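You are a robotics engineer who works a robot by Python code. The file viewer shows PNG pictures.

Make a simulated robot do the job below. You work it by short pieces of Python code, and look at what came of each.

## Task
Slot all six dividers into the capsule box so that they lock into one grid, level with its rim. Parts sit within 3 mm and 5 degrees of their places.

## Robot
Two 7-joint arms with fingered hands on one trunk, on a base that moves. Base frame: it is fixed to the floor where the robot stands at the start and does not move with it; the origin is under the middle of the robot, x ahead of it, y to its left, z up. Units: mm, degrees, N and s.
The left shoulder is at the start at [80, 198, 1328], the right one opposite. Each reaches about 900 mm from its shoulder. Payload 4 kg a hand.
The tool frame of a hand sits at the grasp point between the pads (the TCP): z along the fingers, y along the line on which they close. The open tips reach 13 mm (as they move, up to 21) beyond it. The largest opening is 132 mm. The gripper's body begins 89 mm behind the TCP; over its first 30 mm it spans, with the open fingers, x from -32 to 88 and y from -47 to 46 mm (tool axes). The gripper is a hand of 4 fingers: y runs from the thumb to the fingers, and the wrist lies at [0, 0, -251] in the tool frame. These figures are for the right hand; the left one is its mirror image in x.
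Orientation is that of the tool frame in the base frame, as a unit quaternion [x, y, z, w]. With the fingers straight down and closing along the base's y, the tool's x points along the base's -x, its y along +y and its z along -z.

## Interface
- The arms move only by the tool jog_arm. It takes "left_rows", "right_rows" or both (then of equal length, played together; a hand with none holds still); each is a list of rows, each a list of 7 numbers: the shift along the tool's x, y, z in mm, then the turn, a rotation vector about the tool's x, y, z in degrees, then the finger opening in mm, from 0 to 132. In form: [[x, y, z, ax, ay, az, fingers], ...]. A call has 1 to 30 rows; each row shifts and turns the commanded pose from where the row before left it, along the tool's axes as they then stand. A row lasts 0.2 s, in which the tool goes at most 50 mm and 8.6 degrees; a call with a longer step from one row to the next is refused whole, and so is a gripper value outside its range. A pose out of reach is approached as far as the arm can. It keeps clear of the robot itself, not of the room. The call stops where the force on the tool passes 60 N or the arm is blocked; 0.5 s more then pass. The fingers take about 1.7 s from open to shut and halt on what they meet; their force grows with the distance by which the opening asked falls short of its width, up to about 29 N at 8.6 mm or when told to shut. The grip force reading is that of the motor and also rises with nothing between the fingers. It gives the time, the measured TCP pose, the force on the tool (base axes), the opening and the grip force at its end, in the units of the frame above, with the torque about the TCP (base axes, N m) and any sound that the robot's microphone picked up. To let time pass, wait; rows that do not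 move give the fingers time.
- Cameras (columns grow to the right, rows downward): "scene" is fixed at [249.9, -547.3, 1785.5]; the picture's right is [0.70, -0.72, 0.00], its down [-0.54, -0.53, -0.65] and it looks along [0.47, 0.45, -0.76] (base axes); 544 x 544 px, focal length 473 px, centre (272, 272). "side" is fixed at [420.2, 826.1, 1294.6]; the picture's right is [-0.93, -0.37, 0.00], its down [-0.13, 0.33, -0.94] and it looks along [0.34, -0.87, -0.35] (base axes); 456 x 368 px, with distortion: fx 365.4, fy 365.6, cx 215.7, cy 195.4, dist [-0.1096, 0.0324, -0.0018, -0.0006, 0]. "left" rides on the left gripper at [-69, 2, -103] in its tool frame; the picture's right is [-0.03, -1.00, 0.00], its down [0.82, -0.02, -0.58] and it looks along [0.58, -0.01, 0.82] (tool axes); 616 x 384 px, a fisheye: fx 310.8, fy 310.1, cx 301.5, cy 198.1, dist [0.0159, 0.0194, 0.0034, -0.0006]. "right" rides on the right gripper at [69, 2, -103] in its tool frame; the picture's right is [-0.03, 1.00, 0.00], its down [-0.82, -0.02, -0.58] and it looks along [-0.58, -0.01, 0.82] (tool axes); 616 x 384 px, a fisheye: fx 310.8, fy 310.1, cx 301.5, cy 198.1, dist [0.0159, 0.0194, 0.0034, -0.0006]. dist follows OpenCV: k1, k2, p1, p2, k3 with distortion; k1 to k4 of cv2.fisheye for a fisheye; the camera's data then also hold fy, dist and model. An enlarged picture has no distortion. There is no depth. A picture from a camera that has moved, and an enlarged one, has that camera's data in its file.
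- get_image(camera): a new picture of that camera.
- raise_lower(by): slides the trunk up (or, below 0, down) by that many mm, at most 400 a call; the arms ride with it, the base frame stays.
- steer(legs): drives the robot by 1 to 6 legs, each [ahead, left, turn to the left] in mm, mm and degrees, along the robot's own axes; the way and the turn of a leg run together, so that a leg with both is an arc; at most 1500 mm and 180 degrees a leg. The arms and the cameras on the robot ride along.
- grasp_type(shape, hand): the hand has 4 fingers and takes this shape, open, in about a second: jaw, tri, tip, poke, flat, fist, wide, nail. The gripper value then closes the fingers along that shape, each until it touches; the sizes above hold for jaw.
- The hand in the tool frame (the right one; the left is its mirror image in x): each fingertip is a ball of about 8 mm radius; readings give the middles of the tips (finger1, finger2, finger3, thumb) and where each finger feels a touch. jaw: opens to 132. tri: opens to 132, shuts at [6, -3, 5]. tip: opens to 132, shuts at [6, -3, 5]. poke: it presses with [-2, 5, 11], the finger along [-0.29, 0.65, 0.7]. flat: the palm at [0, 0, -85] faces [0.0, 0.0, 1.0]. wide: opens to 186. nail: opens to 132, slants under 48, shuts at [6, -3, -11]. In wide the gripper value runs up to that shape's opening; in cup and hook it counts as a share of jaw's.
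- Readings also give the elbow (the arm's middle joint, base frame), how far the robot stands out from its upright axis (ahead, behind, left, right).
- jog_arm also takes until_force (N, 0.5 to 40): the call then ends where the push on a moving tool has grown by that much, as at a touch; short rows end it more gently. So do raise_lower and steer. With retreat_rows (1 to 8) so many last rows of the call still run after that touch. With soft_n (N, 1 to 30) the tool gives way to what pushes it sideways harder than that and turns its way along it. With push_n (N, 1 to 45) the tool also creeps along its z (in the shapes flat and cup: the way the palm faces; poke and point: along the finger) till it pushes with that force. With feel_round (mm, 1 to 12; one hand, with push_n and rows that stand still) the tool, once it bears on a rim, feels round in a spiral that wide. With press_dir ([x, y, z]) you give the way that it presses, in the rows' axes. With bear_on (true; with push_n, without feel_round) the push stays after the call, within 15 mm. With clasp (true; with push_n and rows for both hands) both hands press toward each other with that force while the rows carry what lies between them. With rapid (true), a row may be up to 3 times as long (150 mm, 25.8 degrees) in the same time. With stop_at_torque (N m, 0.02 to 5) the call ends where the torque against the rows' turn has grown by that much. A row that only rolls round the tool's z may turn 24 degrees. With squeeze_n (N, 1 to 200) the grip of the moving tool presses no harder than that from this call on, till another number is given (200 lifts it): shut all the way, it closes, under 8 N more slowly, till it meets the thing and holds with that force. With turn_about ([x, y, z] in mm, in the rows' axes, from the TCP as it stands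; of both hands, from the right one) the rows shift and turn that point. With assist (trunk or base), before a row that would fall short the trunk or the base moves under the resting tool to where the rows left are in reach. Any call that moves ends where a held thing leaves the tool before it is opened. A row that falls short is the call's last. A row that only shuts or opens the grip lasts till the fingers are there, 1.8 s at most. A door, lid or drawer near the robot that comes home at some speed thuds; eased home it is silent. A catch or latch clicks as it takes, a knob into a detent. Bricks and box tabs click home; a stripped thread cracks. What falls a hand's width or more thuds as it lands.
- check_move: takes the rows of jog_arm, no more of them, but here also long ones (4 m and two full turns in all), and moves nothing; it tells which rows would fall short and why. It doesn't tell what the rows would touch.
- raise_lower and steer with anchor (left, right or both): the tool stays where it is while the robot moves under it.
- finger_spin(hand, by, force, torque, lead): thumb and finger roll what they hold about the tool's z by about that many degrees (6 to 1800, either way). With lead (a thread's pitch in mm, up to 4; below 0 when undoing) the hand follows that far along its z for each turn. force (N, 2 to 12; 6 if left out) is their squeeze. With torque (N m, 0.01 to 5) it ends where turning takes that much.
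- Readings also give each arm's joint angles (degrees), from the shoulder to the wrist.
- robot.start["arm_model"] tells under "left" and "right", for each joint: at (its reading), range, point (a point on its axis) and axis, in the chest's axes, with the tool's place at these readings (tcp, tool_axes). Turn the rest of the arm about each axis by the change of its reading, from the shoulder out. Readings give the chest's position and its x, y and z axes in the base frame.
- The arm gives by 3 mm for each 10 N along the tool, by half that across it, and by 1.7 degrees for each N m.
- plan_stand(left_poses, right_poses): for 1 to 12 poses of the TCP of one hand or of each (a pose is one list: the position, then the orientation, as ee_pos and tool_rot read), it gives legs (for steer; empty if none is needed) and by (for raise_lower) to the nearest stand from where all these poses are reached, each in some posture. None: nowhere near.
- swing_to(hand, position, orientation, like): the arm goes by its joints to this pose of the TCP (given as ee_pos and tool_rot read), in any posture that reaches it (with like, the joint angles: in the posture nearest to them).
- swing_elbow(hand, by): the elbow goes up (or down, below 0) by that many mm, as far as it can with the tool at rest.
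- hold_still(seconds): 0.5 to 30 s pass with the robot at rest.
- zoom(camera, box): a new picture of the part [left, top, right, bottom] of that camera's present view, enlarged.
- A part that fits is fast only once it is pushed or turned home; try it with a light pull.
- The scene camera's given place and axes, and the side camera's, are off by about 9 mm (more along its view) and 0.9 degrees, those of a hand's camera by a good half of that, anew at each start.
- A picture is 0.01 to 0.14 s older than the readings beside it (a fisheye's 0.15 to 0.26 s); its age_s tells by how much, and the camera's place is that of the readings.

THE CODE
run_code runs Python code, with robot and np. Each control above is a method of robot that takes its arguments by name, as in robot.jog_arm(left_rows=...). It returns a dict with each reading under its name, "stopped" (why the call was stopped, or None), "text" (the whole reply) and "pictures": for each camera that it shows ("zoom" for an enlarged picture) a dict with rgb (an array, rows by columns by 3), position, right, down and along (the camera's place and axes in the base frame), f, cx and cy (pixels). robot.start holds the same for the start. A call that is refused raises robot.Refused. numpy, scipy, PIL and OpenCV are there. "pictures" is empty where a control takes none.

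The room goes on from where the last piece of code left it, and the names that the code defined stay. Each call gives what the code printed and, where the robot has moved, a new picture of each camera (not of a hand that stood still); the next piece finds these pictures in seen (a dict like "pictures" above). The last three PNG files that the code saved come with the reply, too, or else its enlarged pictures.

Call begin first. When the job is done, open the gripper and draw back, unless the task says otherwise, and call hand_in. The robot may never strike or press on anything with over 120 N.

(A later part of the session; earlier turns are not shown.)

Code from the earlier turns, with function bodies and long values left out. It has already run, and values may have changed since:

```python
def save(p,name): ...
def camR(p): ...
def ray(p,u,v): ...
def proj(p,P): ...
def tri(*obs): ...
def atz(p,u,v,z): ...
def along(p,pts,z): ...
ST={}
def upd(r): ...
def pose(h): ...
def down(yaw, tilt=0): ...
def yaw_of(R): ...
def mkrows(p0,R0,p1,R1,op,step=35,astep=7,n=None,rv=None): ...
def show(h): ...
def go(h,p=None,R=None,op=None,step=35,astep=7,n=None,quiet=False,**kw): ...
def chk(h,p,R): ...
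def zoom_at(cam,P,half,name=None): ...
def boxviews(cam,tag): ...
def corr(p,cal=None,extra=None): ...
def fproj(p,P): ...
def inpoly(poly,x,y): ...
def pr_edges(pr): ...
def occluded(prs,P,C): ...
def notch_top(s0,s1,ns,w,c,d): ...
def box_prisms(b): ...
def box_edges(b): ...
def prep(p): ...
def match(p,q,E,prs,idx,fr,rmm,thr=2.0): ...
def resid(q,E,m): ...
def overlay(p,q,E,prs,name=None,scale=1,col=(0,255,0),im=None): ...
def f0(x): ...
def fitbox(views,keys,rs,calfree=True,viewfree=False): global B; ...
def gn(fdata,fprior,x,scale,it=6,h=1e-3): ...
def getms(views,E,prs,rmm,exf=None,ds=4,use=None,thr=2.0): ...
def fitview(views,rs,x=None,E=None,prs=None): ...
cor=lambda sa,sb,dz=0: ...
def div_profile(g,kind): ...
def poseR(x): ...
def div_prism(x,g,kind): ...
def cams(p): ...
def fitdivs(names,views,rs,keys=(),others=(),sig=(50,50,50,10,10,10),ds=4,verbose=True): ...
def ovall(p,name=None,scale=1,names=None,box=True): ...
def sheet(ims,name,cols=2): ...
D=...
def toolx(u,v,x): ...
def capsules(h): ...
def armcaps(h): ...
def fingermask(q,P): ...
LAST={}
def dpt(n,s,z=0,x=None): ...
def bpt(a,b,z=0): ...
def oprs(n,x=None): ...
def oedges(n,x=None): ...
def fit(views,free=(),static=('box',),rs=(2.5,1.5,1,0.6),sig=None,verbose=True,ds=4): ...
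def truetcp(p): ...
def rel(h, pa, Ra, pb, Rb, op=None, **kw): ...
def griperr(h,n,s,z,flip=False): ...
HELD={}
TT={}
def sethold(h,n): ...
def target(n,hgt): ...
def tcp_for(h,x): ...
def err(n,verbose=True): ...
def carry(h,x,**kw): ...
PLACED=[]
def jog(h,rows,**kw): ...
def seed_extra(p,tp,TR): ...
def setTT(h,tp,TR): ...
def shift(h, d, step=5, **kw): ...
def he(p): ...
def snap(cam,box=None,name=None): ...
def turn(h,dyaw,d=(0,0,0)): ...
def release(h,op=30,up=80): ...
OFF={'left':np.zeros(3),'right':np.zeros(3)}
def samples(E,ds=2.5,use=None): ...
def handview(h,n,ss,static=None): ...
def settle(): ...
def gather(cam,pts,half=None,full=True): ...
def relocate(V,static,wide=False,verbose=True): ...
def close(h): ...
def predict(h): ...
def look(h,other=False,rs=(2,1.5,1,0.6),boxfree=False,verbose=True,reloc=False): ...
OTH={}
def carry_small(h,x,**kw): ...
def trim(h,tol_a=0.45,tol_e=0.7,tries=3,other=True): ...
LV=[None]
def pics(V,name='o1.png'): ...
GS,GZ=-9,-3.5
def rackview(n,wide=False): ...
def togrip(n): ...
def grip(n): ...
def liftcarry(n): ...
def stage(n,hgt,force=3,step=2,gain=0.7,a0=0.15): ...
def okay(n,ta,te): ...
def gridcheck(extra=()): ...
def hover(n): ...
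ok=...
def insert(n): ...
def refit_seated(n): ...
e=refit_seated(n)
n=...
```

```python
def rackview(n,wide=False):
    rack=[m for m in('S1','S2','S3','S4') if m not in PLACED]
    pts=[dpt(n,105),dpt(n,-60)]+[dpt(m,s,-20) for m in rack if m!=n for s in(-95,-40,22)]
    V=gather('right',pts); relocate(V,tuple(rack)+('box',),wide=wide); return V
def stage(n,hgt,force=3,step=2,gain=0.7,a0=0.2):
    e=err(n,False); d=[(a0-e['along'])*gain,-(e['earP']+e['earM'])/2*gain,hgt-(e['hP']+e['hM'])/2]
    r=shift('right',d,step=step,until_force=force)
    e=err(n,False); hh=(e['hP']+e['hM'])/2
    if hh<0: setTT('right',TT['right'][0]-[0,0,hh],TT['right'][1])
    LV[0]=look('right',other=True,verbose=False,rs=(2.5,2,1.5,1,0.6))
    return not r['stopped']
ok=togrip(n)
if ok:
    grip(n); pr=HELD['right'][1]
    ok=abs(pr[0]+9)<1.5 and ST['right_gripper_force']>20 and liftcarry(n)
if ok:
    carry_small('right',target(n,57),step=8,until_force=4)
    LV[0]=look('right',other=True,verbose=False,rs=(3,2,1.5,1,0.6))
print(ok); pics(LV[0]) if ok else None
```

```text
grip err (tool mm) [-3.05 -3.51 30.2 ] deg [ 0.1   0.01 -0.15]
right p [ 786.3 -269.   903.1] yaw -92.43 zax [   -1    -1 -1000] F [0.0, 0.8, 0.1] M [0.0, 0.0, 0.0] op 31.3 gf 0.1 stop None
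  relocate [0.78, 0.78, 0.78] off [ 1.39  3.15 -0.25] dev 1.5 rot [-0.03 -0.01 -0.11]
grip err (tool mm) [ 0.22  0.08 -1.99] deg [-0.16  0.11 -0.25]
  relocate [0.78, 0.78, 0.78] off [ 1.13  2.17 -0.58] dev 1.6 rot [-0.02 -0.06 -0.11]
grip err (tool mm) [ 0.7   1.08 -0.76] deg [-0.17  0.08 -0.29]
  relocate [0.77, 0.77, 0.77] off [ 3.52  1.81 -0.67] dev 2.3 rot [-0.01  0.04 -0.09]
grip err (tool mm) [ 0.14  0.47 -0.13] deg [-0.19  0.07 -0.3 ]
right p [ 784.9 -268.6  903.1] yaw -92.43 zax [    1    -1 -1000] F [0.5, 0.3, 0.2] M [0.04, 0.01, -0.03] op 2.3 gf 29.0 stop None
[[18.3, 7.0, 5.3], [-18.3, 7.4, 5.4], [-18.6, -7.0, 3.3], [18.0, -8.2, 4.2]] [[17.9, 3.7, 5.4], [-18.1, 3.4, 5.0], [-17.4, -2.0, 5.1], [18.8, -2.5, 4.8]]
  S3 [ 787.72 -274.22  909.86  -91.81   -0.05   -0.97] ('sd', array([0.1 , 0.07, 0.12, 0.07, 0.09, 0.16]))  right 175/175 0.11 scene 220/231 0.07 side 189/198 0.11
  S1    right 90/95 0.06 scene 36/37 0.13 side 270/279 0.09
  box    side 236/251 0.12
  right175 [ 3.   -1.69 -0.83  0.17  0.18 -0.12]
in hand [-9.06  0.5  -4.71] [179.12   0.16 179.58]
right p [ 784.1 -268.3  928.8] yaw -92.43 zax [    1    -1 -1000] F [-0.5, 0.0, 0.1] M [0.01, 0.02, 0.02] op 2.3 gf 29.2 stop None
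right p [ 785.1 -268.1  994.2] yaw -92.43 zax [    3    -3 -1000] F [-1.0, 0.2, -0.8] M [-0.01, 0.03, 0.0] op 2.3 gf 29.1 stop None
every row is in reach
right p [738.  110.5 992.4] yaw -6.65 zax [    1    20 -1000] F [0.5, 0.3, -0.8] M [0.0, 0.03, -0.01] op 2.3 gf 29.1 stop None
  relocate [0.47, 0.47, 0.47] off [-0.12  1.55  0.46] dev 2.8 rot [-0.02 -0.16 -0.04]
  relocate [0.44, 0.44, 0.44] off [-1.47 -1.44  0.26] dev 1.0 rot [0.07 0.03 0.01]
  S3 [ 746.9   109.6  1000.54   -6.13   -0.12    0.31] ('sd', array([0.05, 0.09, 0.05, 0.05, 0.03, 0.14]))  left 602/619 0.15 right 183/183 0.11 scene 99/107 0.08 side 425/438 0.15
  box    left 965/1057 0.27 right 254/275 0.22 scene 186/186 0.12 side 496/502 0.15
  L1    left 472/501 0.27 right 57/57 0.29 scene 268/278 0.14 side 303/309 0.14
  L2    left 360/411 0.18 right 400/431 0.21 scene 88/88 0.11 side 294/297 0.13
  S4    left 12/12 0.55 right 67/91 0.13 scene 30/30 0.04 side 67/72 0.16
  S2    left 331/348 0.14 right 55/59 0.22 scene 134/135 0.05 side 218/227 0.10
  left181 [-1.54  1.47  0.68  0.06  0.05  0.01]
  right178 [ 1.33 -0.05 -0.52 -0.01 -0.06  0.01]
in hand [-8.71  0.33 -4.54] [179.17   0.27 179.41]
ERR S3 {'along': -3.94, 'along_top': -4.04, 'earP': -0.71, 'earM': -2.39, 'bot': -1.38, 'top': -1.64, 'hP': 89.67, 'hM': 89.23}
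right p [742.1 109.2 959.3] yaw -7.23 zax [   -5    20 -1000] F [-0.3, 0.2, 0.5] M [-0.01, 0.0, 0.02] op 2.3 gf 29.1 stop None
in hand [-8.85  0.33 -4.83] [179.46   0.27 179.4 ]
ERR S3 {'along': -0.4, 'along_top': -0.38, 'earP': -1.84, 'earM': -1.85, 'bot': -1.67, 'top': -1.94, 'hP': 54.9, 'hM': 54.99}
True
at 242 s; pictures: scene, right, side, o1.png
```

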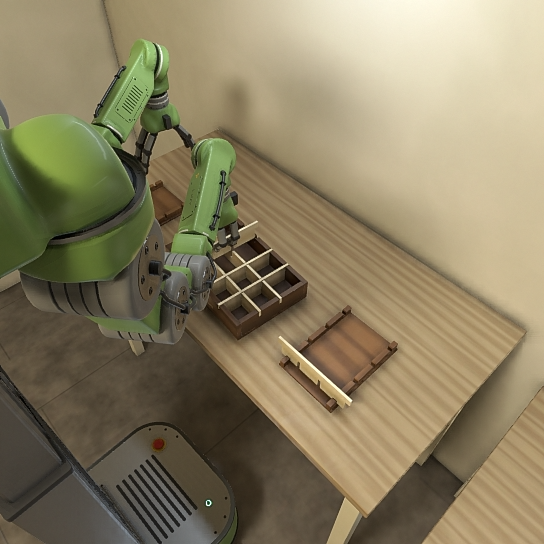

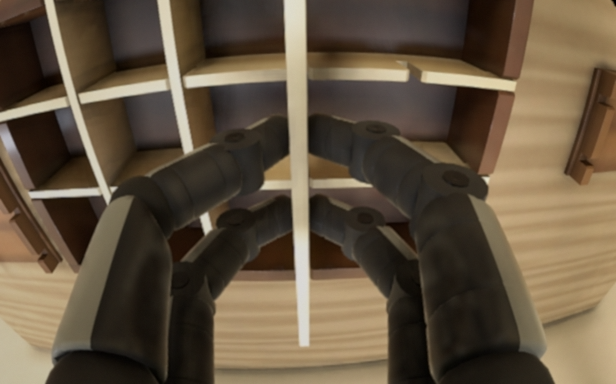

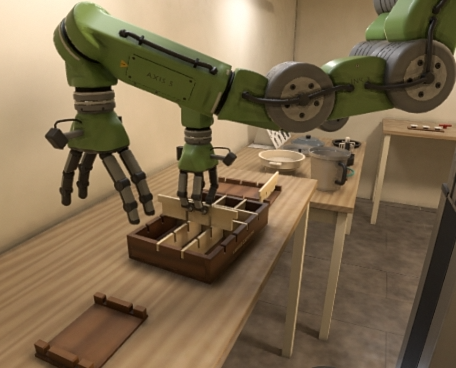

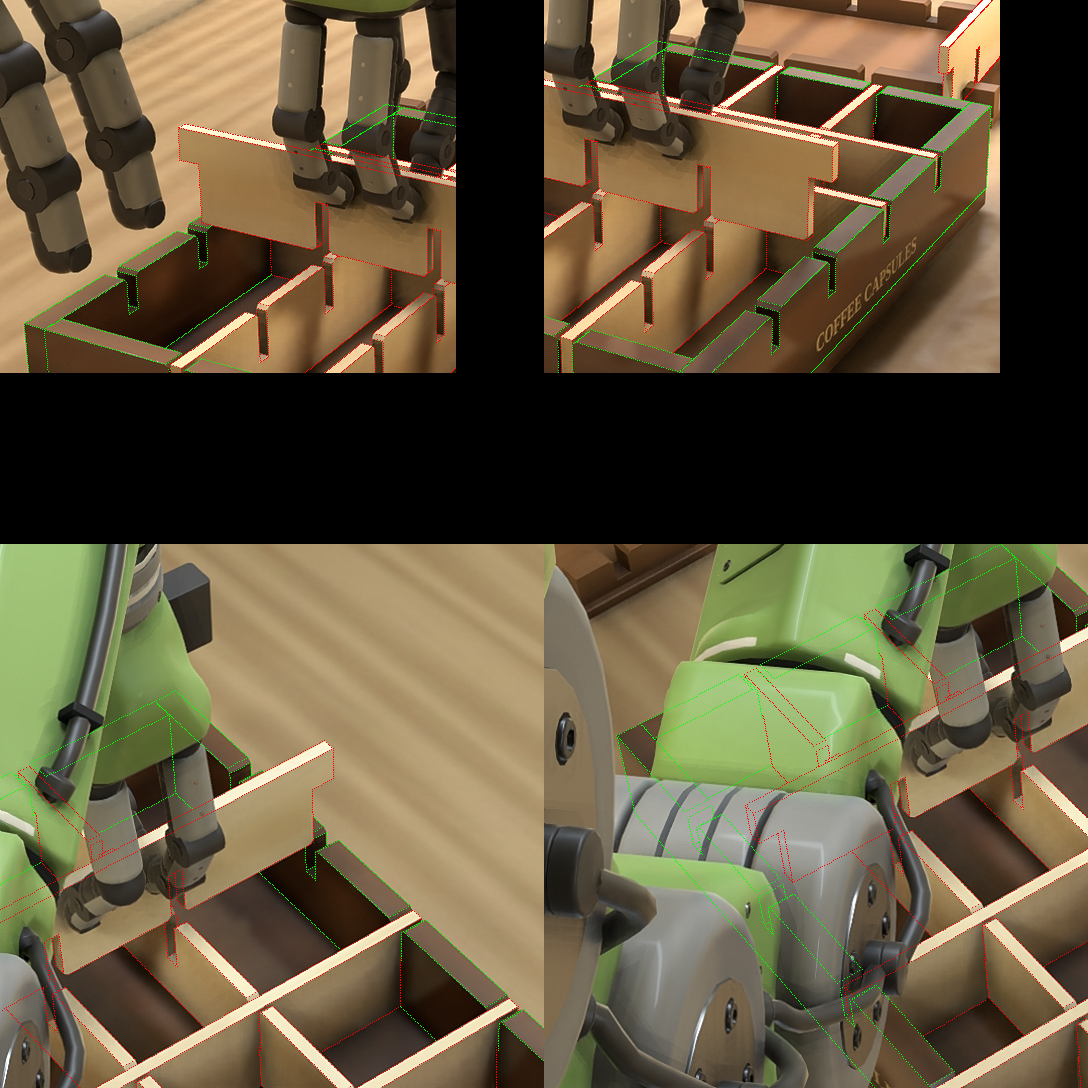

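```python
print(insert(n)); pics(LV[0])
```

```text
right p [742.3 111.5 956.3] yaw -7.23 zax [   -3    18 -1000] F [0.7, -0.2, -0.7] M [0.02, 0.02, -0.02] op 2.3 gf 29.6 stop None
in hand [-8.87  0.35 -4.78] [179.54   0.26 179.39]
ERR S3 {'along': 0.56, 'along_top': 0.57, 'earP': 0.11, 'earM': -0.04, 'bot': 0.29, 'top': -0.11, 'hP': 51.34, 'hM': 51.38}
right p [742.7 110.1 947.9] yaw -7.23 zax [   -5    20 -1000] F [0.1, 0.3, -0.1] M [-0.01, 0.0, 0.0] op 2.3 gf 29.5 stop None
in hand [-8.73  0.31 -4.82] [179.49   0.17 179.55]
ERR S3 {'along': 0.35, 'along_top': 0.44, 'earP': -0.29, 'earM': 0.14, 'bot': 0.15, 'top': -0.2, 'hP': 41.76, 'hM': 42.16}
right p [741.7 111.5 933.1] yaw -7.23 zax [   -3    18 -1000] F [0.1, 0.7, -0.4] M [0.0, -0.01, -0.02] op 2.5 gf 29.5 stop None
in hand [-8.71  0.29 -4.9 ] [179.48   0.15 179.5 ]
ERR S3 {'along': 0.09, 'along_top': 0.17, 'earP': -0.35, 'earM': -0.09, 'bot': -0.02, 'top': -0.33, 'hP': 27.02, 'hM': 27.37}
right p [743.9 111.3 917.5] yaw -7.23 zax [   -5    20 -1000] F [0.4, 0.5, -0.3] M [0.01, -0.02, 0.03] op 2.5 gf 29.1 stop None
in hand [-8.78  0.28 -4.86] [179.49   0.19 179.48]
ERR S3 {'along': -0.05, 'along_top': -0.01, 'earP': 0.06, 'earM': 0.14, 'bot': 0.32, 'top': -0.02, 'hP': 12.62, 'hM': 12.8}
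STOPPED stopped in row 13 (right hand): the force on the tool changed by as much as was asked; the commanded pose now lies on the row's line, as far along as 
right p [743.8 112.7 906.4] yaw -7.23 zax [   -3    18 -1000] F [0.9, -1.1, -1.1] M [0.03, 0.03, -0.03] op 2.5 gf 29.6 stop stopped in row 13 (right hand): the force on the tool changed by as much as was asked; the commanded pose now lies on the row's line, as far along as the tool got
in hand [-8.71  0.22 -5.42] [179.63   0.08 179.43]
ERR S3 {'along': 0.19, 'along_top': 0.28, 'earP': 0.44, 'earM': 0.17, 'bot': 0.62, 'top': 0.13, 'hP': 2.0, 'hM': 2.39}
down
at 255 s; pictures: scene, right, side, o1.png
```

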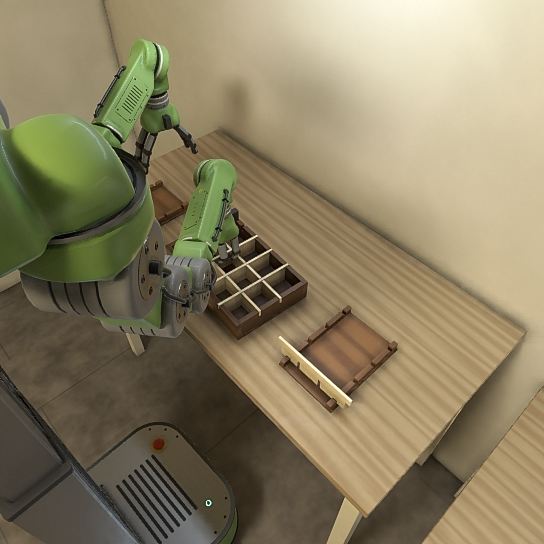

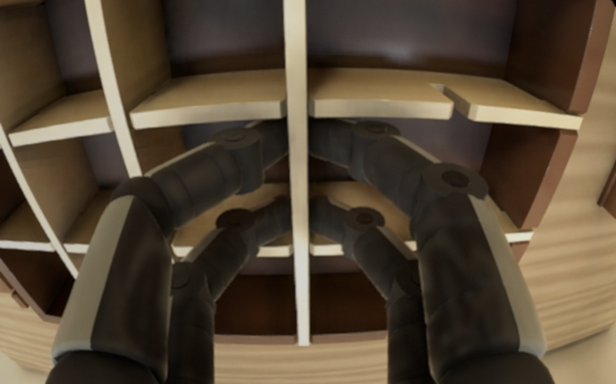

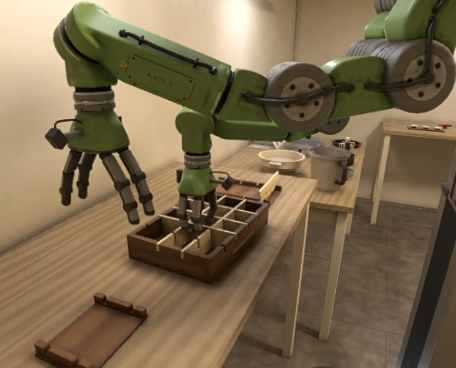

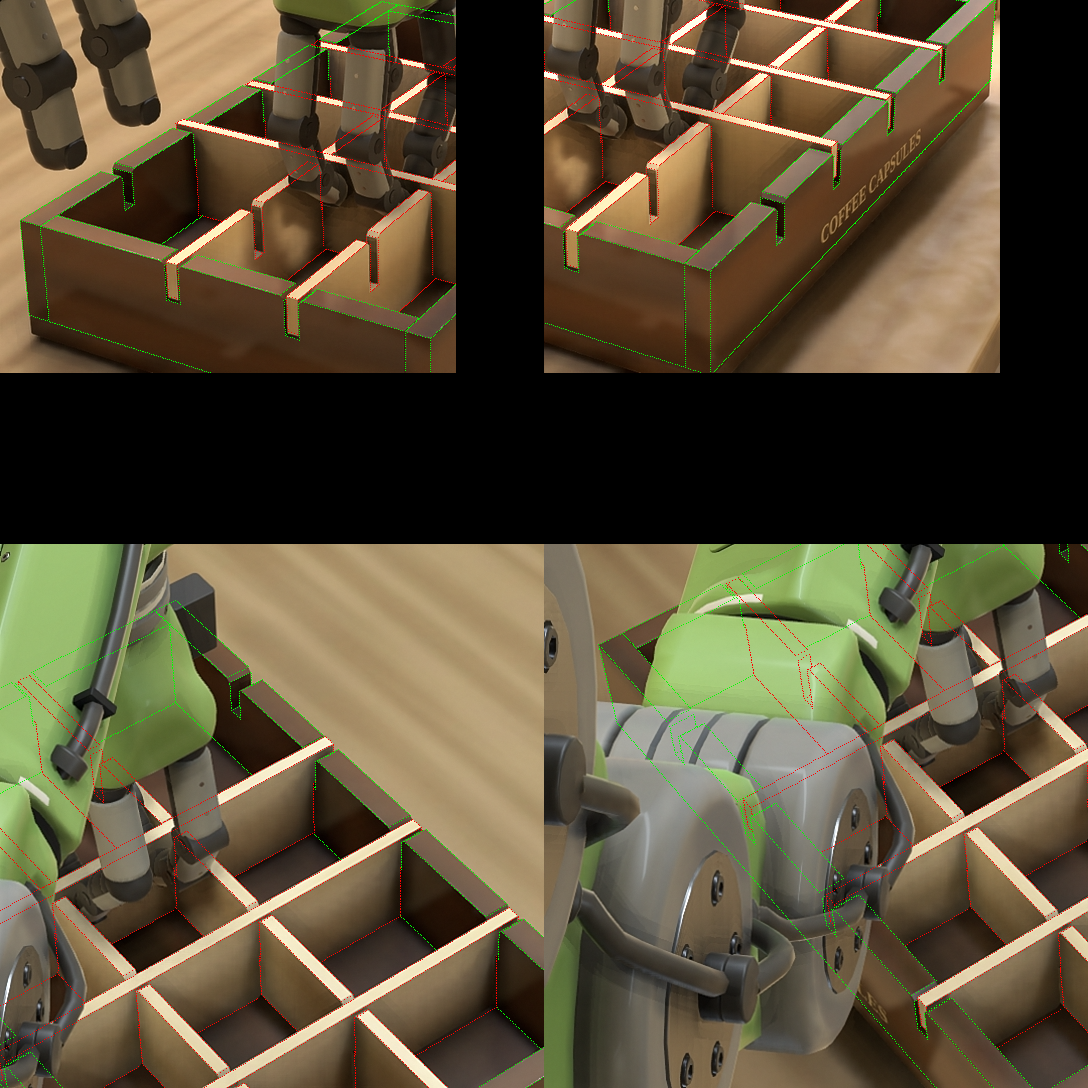

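```python
stage(n,-0.5,force=6,step=0.8); e=err(n,False)
if max(abs(e['hP']),abs(e['hM']))<1.2:
    release('right',op=24,up=80)
    n='S1'; hover(n); V=LV[0]
    sheet([ovall(p) for p in V[:4]],'o1.png')
    _L=LAST['right']; gridcheck(); LAST['right']=_L
```

```text
right p [742.1 111.5 905.2] yaw -7.23 zax [   -3    18 -1000] F [1.0, 0.9, -0.1] M [0.0, 0.01, -0.01] op 2.5 gf 29.3 stop None
in hand [-8.91  0.25 -4.9 ] [179.58   0.21 179.24]
ERR S3 {'along': 0.3, 'along_top': 0.32, 'earP': 0.43, 'earM': -0.41, 'bot': 0.28, 'top': -0.14, 'hP': 0.09, 'hM': 0.17}
right p [742.6 111.1 903.5] yaw -7.23 zax [   -3    18 -1000] F [0.2, 0.2, 0.0] M [-0.02, 0.01, -0.03] op 23.3 gf 0.0 stop None
right p [741.8 111.8 985.7] yaw -7.23 zax [   -3    18 -1000] F [0.5, 1.0, -0.3] M [0.0, 0.0, 0.0] op 23.7 gf 0.1 stop None
every row is in reach
right p [ 668.9 -263.3  982.2] yaw -92.11 zax [   -2    -7 -1000] F [0.0, -0.4, -0.2] M [0.02, 0.02, -0.02] op 29.8 gf 0.1 stop None
right p [ 668.3 -262.   935.5] yaw -91.78 zax [    4     1 -1000] F [0.4, -0.5, 0.0] M [0.01, -0.03, 0.0] op 29.8 gf 0.1 stop None
  relocate [0.82, 0.82, 0.82] off [1.35 0.87 0.34] dev 1.6 rot [-0.02  0.15 -0.05]
grip err (tool mm) [-0.54 -2.81  2.08] deg [ 0.27 -0.02  0.33]
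box [746.28, 69.21, -6.6]
ERR L1 {'along': 0.47, 'along_top': 0.51, 'earP': -0.46, 'earM': -0.42, 'bot': -0.41, 'top': -0.46, 'hP': -0.23, 'hM': 0.01}
ERR L2 {'along': 0.39, 'along_top': 0.42, 'earP': 0.08, 'earM': -0.34, 'bot': -0.07, 'top': -0.16, 'hP': -0.21, 'hM': -0.03}
ERR S4 {'along': 0.61, 'along_top': 0.49, 'earP': 0.2, 'earM': -0.14, 'bot': -1.02, 'top': 0.59, 'hP': 0.14, 'hM': -0.34}
ERR S2 {'along': 0.56, 'along_top': 0.5, 'earP': -0.12, 'earM': -0.08, 'bot': -0.09, 'top': -0.1, 'hP': -0.04, 'hM': -0.31}
ERR S3 {'along': 0.28, 'along_top': 0.22, 'earP': 0.57, 'earM': 0.27, 'bot': 0.7, 'top': 0.27, 'hP': -0.05, 'hM': -0.32}
at 268 s; pictures: scene, right, side, o1.png
```

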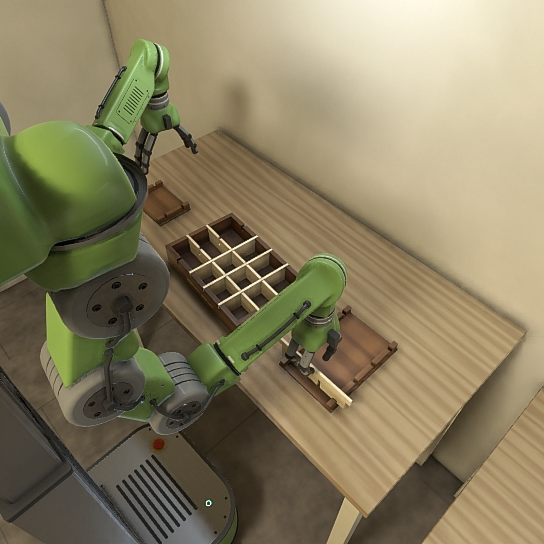

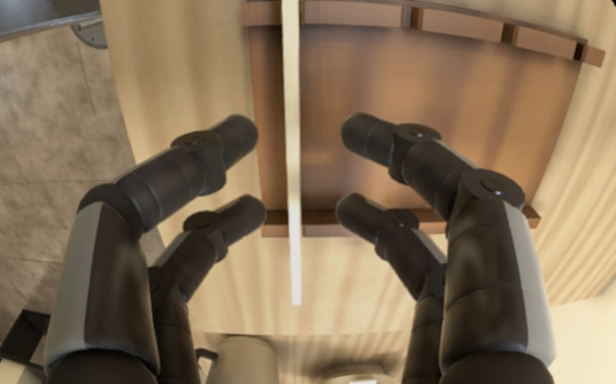

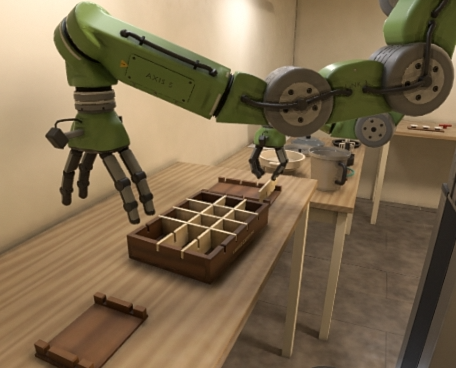

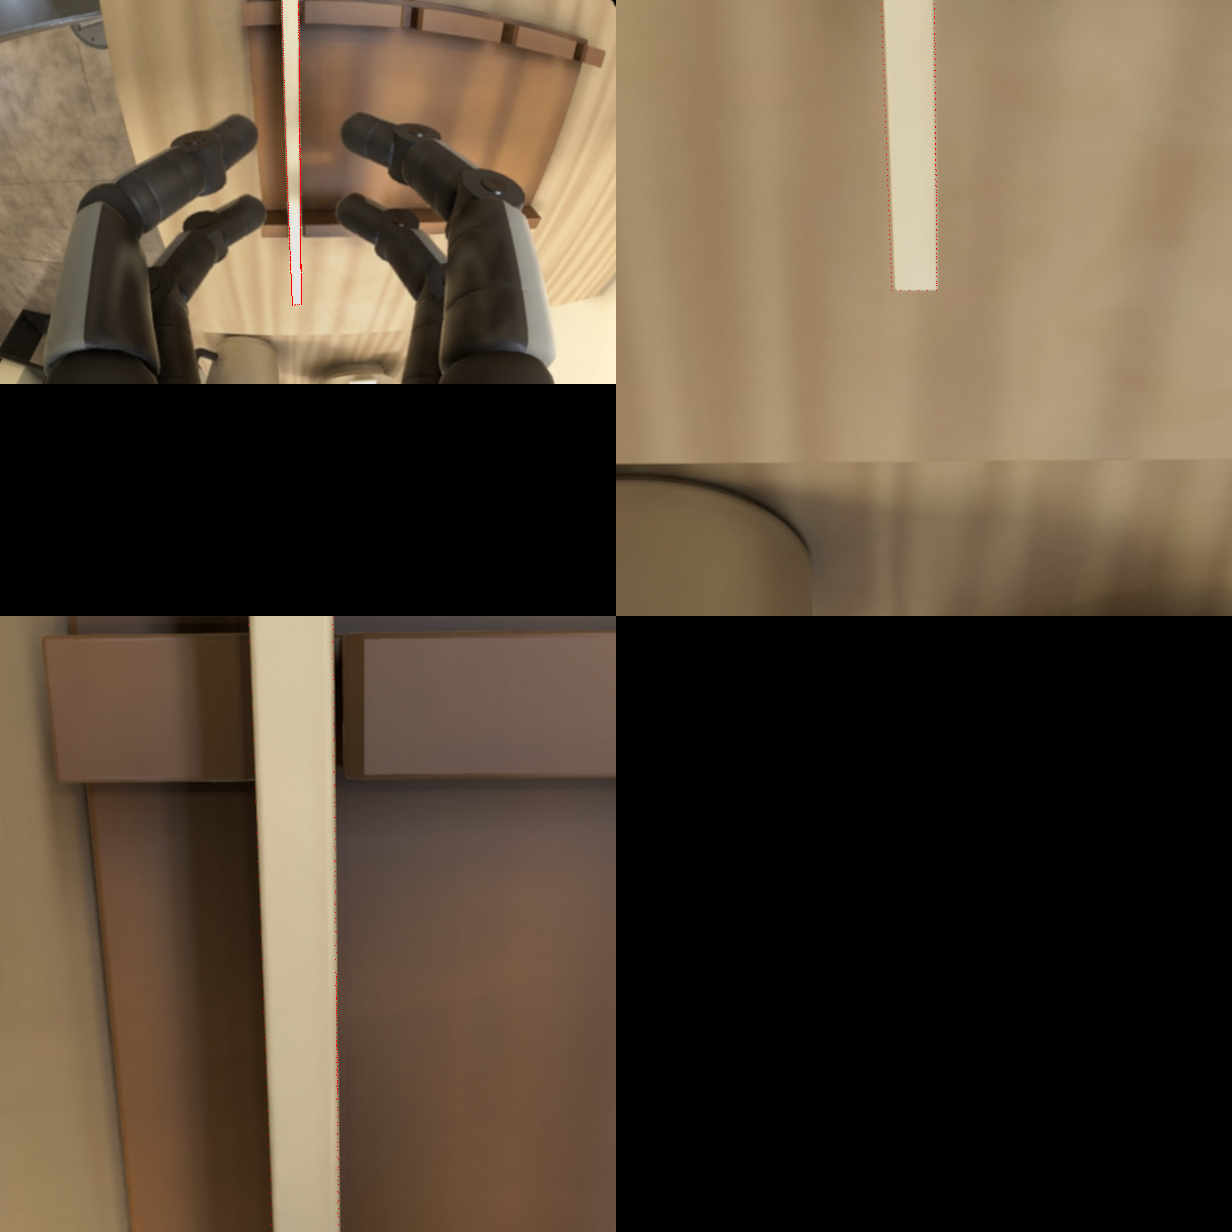

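```python
_L=LAST['right']
go('left',[800,410,1065],down(83)); OTH.pop('left')
LAST['right']=_L; OFF['right']=np.array([2,2.45,0.])
ok=togrip(n)
if ok:
    grip(n); pr=HELD['right'][1]
    ok=abs(pr[0]+9)<1.5 and ST['right_gripper_force']>20 and liftcarry(n)
if ok:
    carry_small('right',target(n,58),step=8,until_force=4)
    LV[0]=look('right',other=True,verbose=False,rs=(3,2,1.5,1,0.6))
print(ok); pics(LV[0]) if ok else None
```

```text
left p [ 799.3  412.8 1066.9] yaw 83.19 zax [   -1     1 -1000] F [-0.6, 0.4, 0.1] M [-0.04, 0.01, 0.02] op 131.7 gf 0.2 stop None
grip err (tool mm) [-0.55 -2.95 30.57] deg [ 0.27 -0.02  0.33]
right p [ 667.1 -260.   905.3] yaw -91.94 zax [    0     3 -1000] F [-0.2, -0.4, -0.1] M [0.0, -0.01, 0.03] op 29.8 gf 0.1 stop None
  relocate [0.82, 0.82, 0.82] off [1.88 2.29 0.99] dev 1.0 rot [-0.02  0.02 -0.09]
grip err (tool mm) [-4.41 -0.77  1.18] deg [-0.02 -0.07  0.24]
False
at 272 s; pictures: scene, right, left, side, 1217_zoom.png, 1218_zoom.png
```

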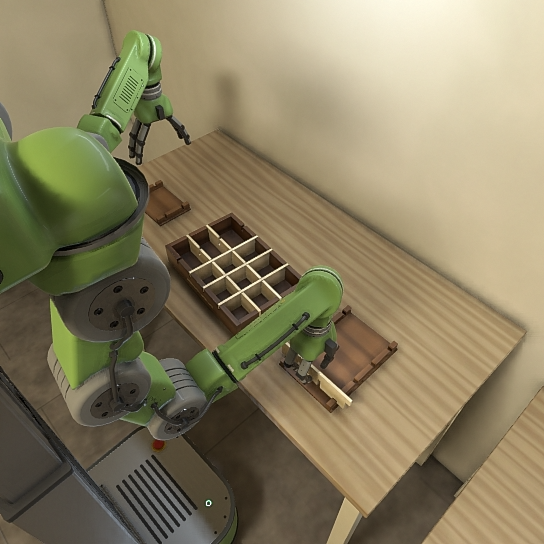

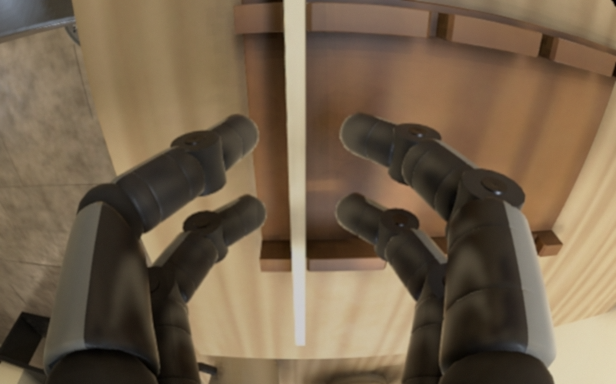

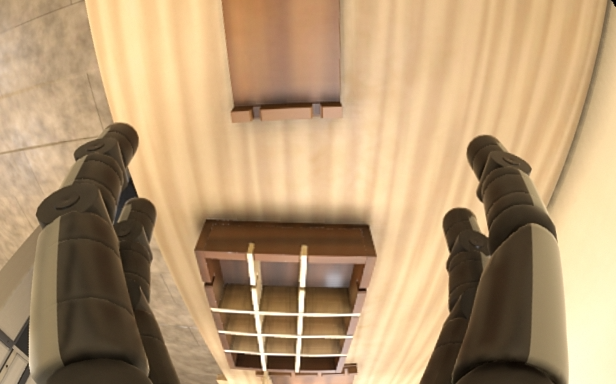

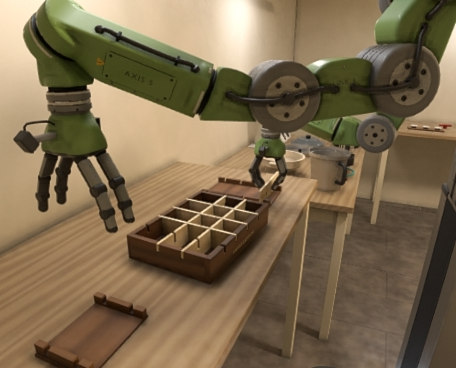

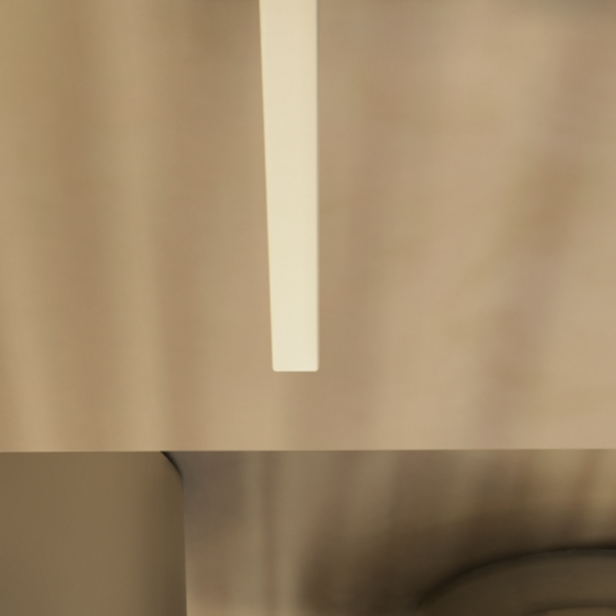

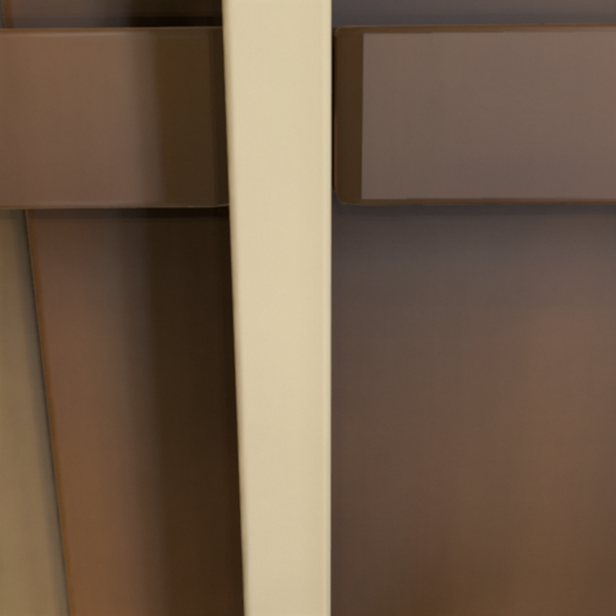

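```python
jog('right',[[-3.6,-0.9,0.8,0,0,0,30]]); show('right'); ok=False
for i in range(3):
    V=rackview(n); tp,TR,Pg,Rg=griperr('right',n,GS,GZ); d=TR.inv().apply(Pg-tp)-[0,0.4,0]
    if abs(d[1])<0.9 and abs(d[0])<0.9 and abs(d[2])<1.0: ok=True; break
    if np.linalg.norm(d)>4 or i==2: break
    jog('right',[[*map(float,d*0.7),0,0,0,30]])
if ok:
    grip(n); pr=HELD['right'][1]
    ok=abs(pr[0]+9)<1.5 and ST['right_gripper_force']>20 and liftcarry(n)
if ok:
    carry_small('right',target(n,58),step=8,until_force=4)
    LV[0]=look('right',other=True,verbose=False,rs=(3,2,1.5,1,0.6))
print(ok); pics(LV[0]) if ok else None
```

```text
right p [ 665.9 -264.4  904.1] yaw -91.94 zax [    0     3 -1000] F [-0.8, 0.2, 0.5] M [0.01, -0.01, -0.02] op 29.8 gf 0.1 stop None
  relocate [0.81, 0.81, 0.81] off [1.96 2.49 1.31] dev 0.8 rot [-0.01  0.02 -0.08]
grip err (tool mm) [-0.03 -0.38  0.47] deg [ 0.05 -0.1   0.23]
right p [ 665.9 -264.3  904. ] yaw -91.94 zax [    0     3 -1000] F [-0.2, -1.4, 0.5] M [0.02, 0.03, -0.02] op 2.8 gf 29.0 stop None
[[18.1, 7.6, 4.1], [-18.0, 6.9, 3.3], [-18.1, -8.6, 4.0], [17.8, -6.8, 4.7]] [[19.3, 2.7, 4.3], [-18.5, 2.6, 3.7], [-18.7, -2.9, 3.8], [17.9, -3.1, 3.9]]
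  S1 [ 669.16 -270.04  909.76  -92.62   -0.21   -1.16] ('sd', array([0.1 , 0.08, 0.15, 0.07, 0.1 , 0.14]))  right 159/175 0.10 scene 227/235 0.09 side 204/207 0.09
  box    side 198/206 0.17
  right216 [ 1.48  0.41 -0.61 -0.06  0.22 -0.06]
in hand [-6.26  0.43 -4.81] [ 178.61    0.28 -179.07]
False
at 276 s; pictures: scene, right, side, 1233_zoom.png, 1234_zoom.png, 1236_zoom.png
```

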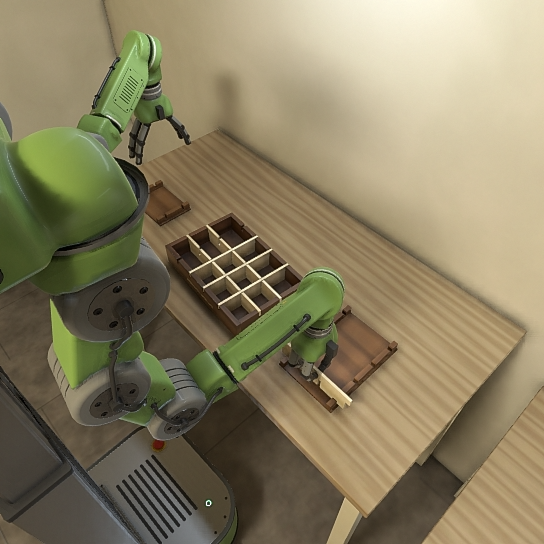

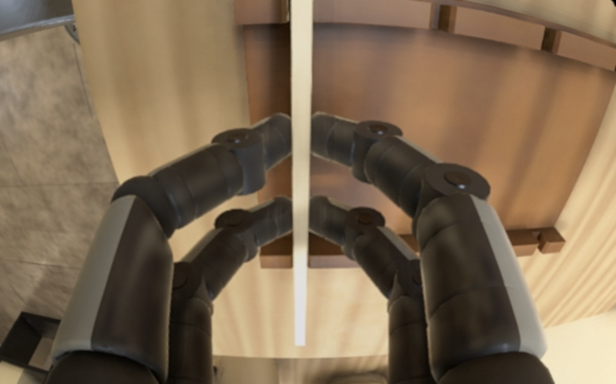

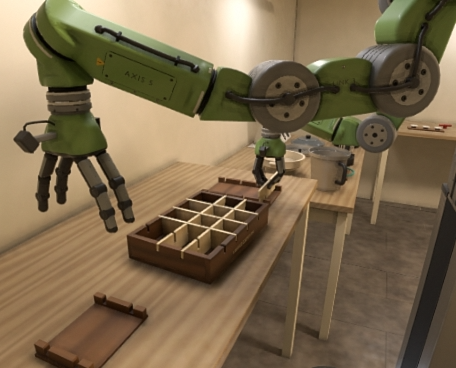

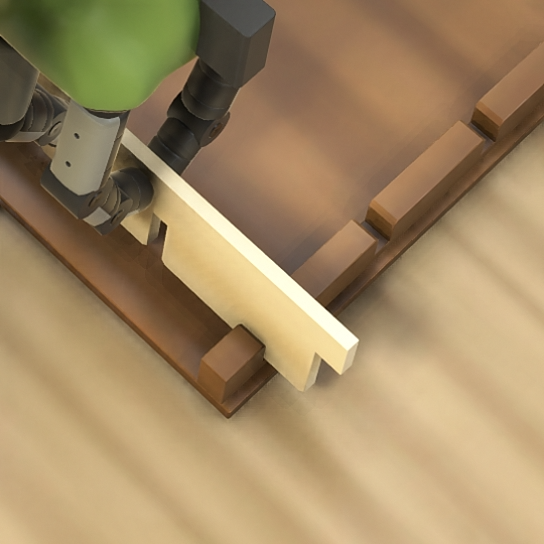

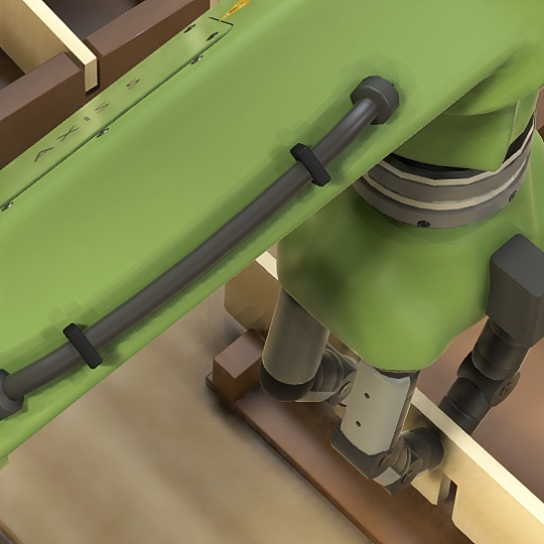

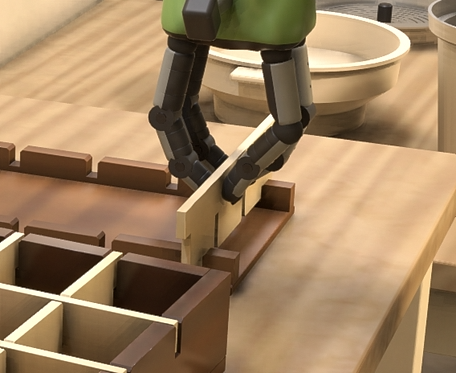

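```python
HELD['right']=(n,np.array([-8,0.43,-4.7]),HELD['right'][2])
ok=liftcarry(n)
if ok:
    carry_small('right',target(n,58),step=8,until_force=4)
    LV[0]=look('right',other=True,verbose=True,rs=(3,2,1.5,1,0.6))
print(ok); pics(LV[0]) if ok else None
```

```text
right p [ 665.5 -264.1  927.9] yaw -91.78 zax [    1     1 -1000] F [0.3, 0.0, -0.8] M [0.02, 0.01, 0.0] op 2.8 gf 29.3 stop None
right p [ 668.  -263.8  993.5] yaw -91.94 zax [    1     1 -1000] F [-0.5, 0.2, -0.4] M [0.02, 0.0, 0.01] op 2.8 gf 29.1 stop None
every row is in reach
right p [744.8 164.7 989. ] yaw -5.97 zax [  -13    23 -1000] F [0.2, -0.2, -0.9] M [0.03, 0.02, -0.02] op 3.0 gf 29.2 stop None
  relocate [0.39, 0.39, 0.39] off [-0.12 -0.27  0.56] dev 3.4 rot [-0.01 -0.12 -0.06]
  relocate [0.45, 0.45, 0.45] off [-1.68 -0.63  0.86] dev 1.0 rot [ 0.09  0.1  -0.05]
  S1 [753.59 164.73 996.22  -6.77   0.05   0.31] ('sd', array([0.05, 0.08, 0.05, 0.04, 0.03, 0.14]))  left 608/613 0.17 right 171/180 0.11 scene 120/123 0.13 side 409/433 0.12
  box    left 966/1022 0.27 right 230/254 0.29 scene 207/215 0.13 side 574/585 0.15
  L1    left 371/383 0.27 right 108/122 0.40 scene 266/281 0.14 side 320/325 0.12
  L2    left 267/290 0.19 right 343/347 0.21 scene 110/113 0.08 side 310/311 0.11
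  S4    left 185/185 0.14 right 96/124 0.27 side 80/82 0.10
  S2    left 12/12 0.21 right 74/91 0.16 scene 61/61 0.04 side 62/65 0.09
  S3    left 205/220 0.21 right 50/57 0.19 scene 147/149 0.05 side 221/224 0.09
  left222 [-2.01  0.92  0.07  0.03  0.12 -0.04]
  right219 [-0.45  0.35 -0.58  0.02 -0.03 -0.03]
in hand [-7.54  0.49 -4.22] [ 178.89    0.47 -179.05]
ERR S1 {'along': -3.77, 'along_top': -3.73, 'earP': -3.12, 'earM': -2.54, 'bot': -2.66, 'top': -2.92, 'hP': 85.04, 'hM': 85.22}
right p [749.9 166.2 959.6] yaw -5.97 zax [   -7    26 -1000] F [-0.8, -0.7, -0.9] M [-0.01, 0.0, 0.0] op 2.9 gf 29.5 stop None
  S1 [758.21 165.24 966.36  -6.76  -0.06   0.47] ('sd', array([0.05, 0.07, 0.05, 0.04, 0.04, 0.12]))  left 583/586 0.16 right 226/226 0.10 scene 113/119 0.11 side 406/416 0.11
  box    left 1187/1242 0.26 right 233/249 0.14 scene 252/256 0.16 side 664/675 0.16
  L1    left 263/272 0.17 right 104/117 0.30 scene 259/262 0.14 side 305/310 0.18
  L2    left 340/355 0.11 right 288/298 0.15 scene 155/158 0.09 side 325/329 0.12
  S4    left 142/148 0.18 right 73/97 0.27 side 81/85 0.11
  S2    left 168/168 0.12 right 72/80 0.14 scene 125/126 0.05 side 85/85 0.11
  S3    left 117/123 0.17 right 47/50 0.09 scene 182/183 0.05 side 68/81 0.17
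  left226 [-0.93  0.19  0.93  0.02  0.07 -0.08]
  right223 [ 0.98  0.5  -1.02  0.02  0.01 -0.05]
in hand [-7.66  0.48 -4.69] [ 179.14    0.65 -179.09]
ERR S1 {'along': 0.86, 'along_top': 0.81, 'earP': -2.01, 'earM': -1.48, 'bot': -1.49, 'top': -1.89, 'hP': 55.38, 'hM': 55.16}
True
at 286 s; pictures: scene, right, side, o1.png
```

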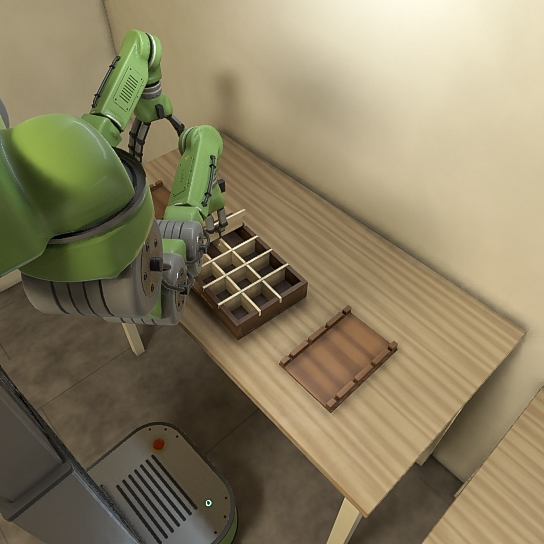

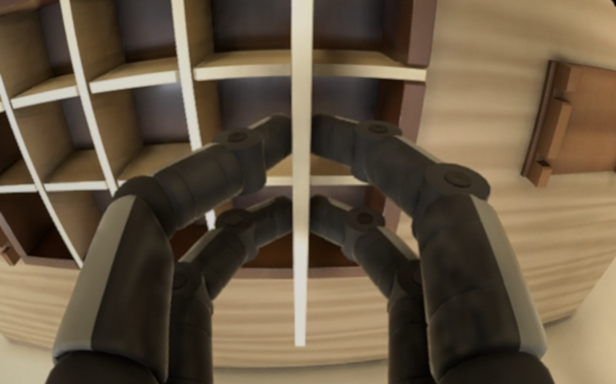

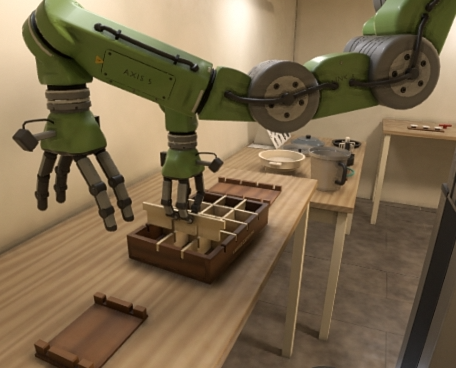

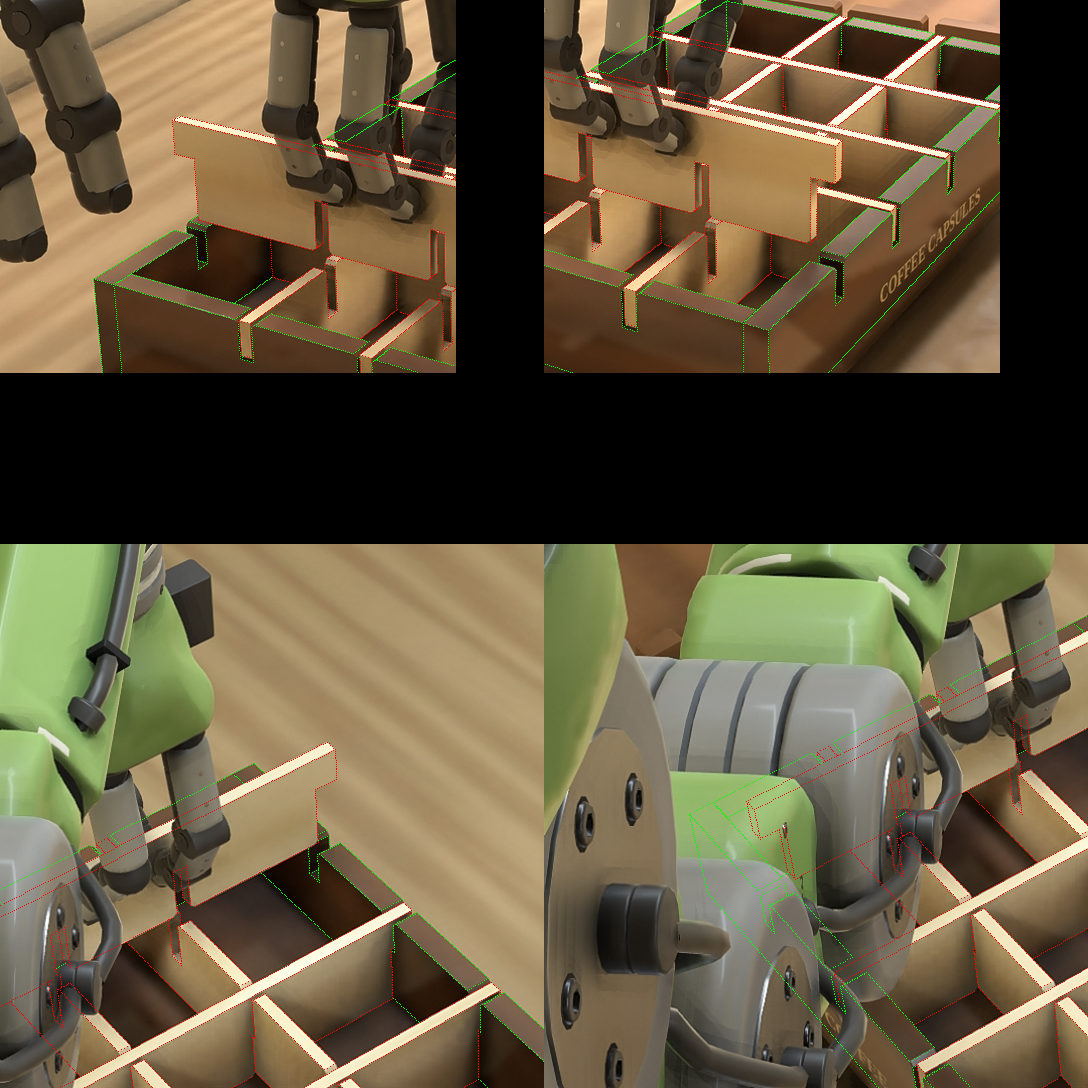

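```python
print(insert(n)); print(ST.get('right_touch')); pics(LV[0])
```

```text
right p [751.5 167.6 956.1] yaw -5.97 zax [   -9    26 -1000] F [-0.3, -0.6, -0.4] M [-0.01, -0.02, 0.01] op 2.9 gf 29.4 stop None
in hand [-7.7   0.49 -4.73] [ 179.15    0.63 -179.08]
ERR S1 {'along': 0.55, 'along_top': 0.51, 'earP': -0.13, 'earM': 0.42, 'bot': 0.38, 'top': 0.02, 'hP': 50.7, 'hM': 50.55}
right p [749.9 167.3 948. ] yaw -5.97 zax [   -9    26 -1000] F [0.5, 0.7, -0.7] M [0.02, 0.01, -0.01] op 2.9 gf 28.8 stop None
in hand [-7.68  0.46 -4.81] [ 179.14    0.56 -179.07]
ERR S1 {'along': 0.27, 'along_top': 0.28, 'earP': -0.03, 'earM': 0.47, 'bot': 0.46, 'top': 0.09, 'hP': 43.01, 'hM': 43.03}
right p [750.2 165.5 933.5] yaw -5.97 zax [   -9    26 -1000] F [-0.2, -0.2, -0.4] M [-0.01, 0.0, 0.0] op 2.7 gf 28.8 stop None
in hand [-7.68  0.44 -4.75] [ 179.04    0.57 -179.07]
ERR S1 {'along': 0.5, 'along_top': 0.5, 'earP': -1.13, 'earM': -0.46, 'bot': -0.62, 'top': -0.89, 'hP': 27.35, 'hM': 27.34}
right p [749.9 167.1 917.1] yaw -5.74 zax [   -9    24 -1000] F [0.8, 0.8, -0.3] M [0.03, 0.0, 0.0] op 2.7 gf 29.5 stop None
in hand [-7.76  0.45 -4.84] [ 178.94    0.58 -179.12]
ERR S1 {'along': -0.03, 'along_top': -0.04, 'earP': -0.29, 'earM': 0.01, 'bot': 0.01, 'top': -0.22, 'hP': 11.75, 'hM': 11.71}
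right p [749.7 167.  904.2] yaw -5.85 zax [   -5    26 -1000] F [0.3, -0.2, 4.6] M [-0.06, -0.01, -0.05] op 2.7 gf 28.9 stop None
in hand [-7.77  0.5  -5.  ] [ 178.61    0.53 -179.22]
ERR S1 {'along': -0.07, 'along_top': -0.09, 'earP': -0.37, 'earM': -0.25, 'bot': -0.35, 'top': -0.29, 'hP': -0.05, 'hM': -0.13}
down
[[18.5, 2.4, 4.5], [-18.3, 2.5, 4.4], [-18.8, -2.8, 4.3], [18.0, -2.4, 4.0]]
at 299 s; pictures: scene, right, side, o1.png
```

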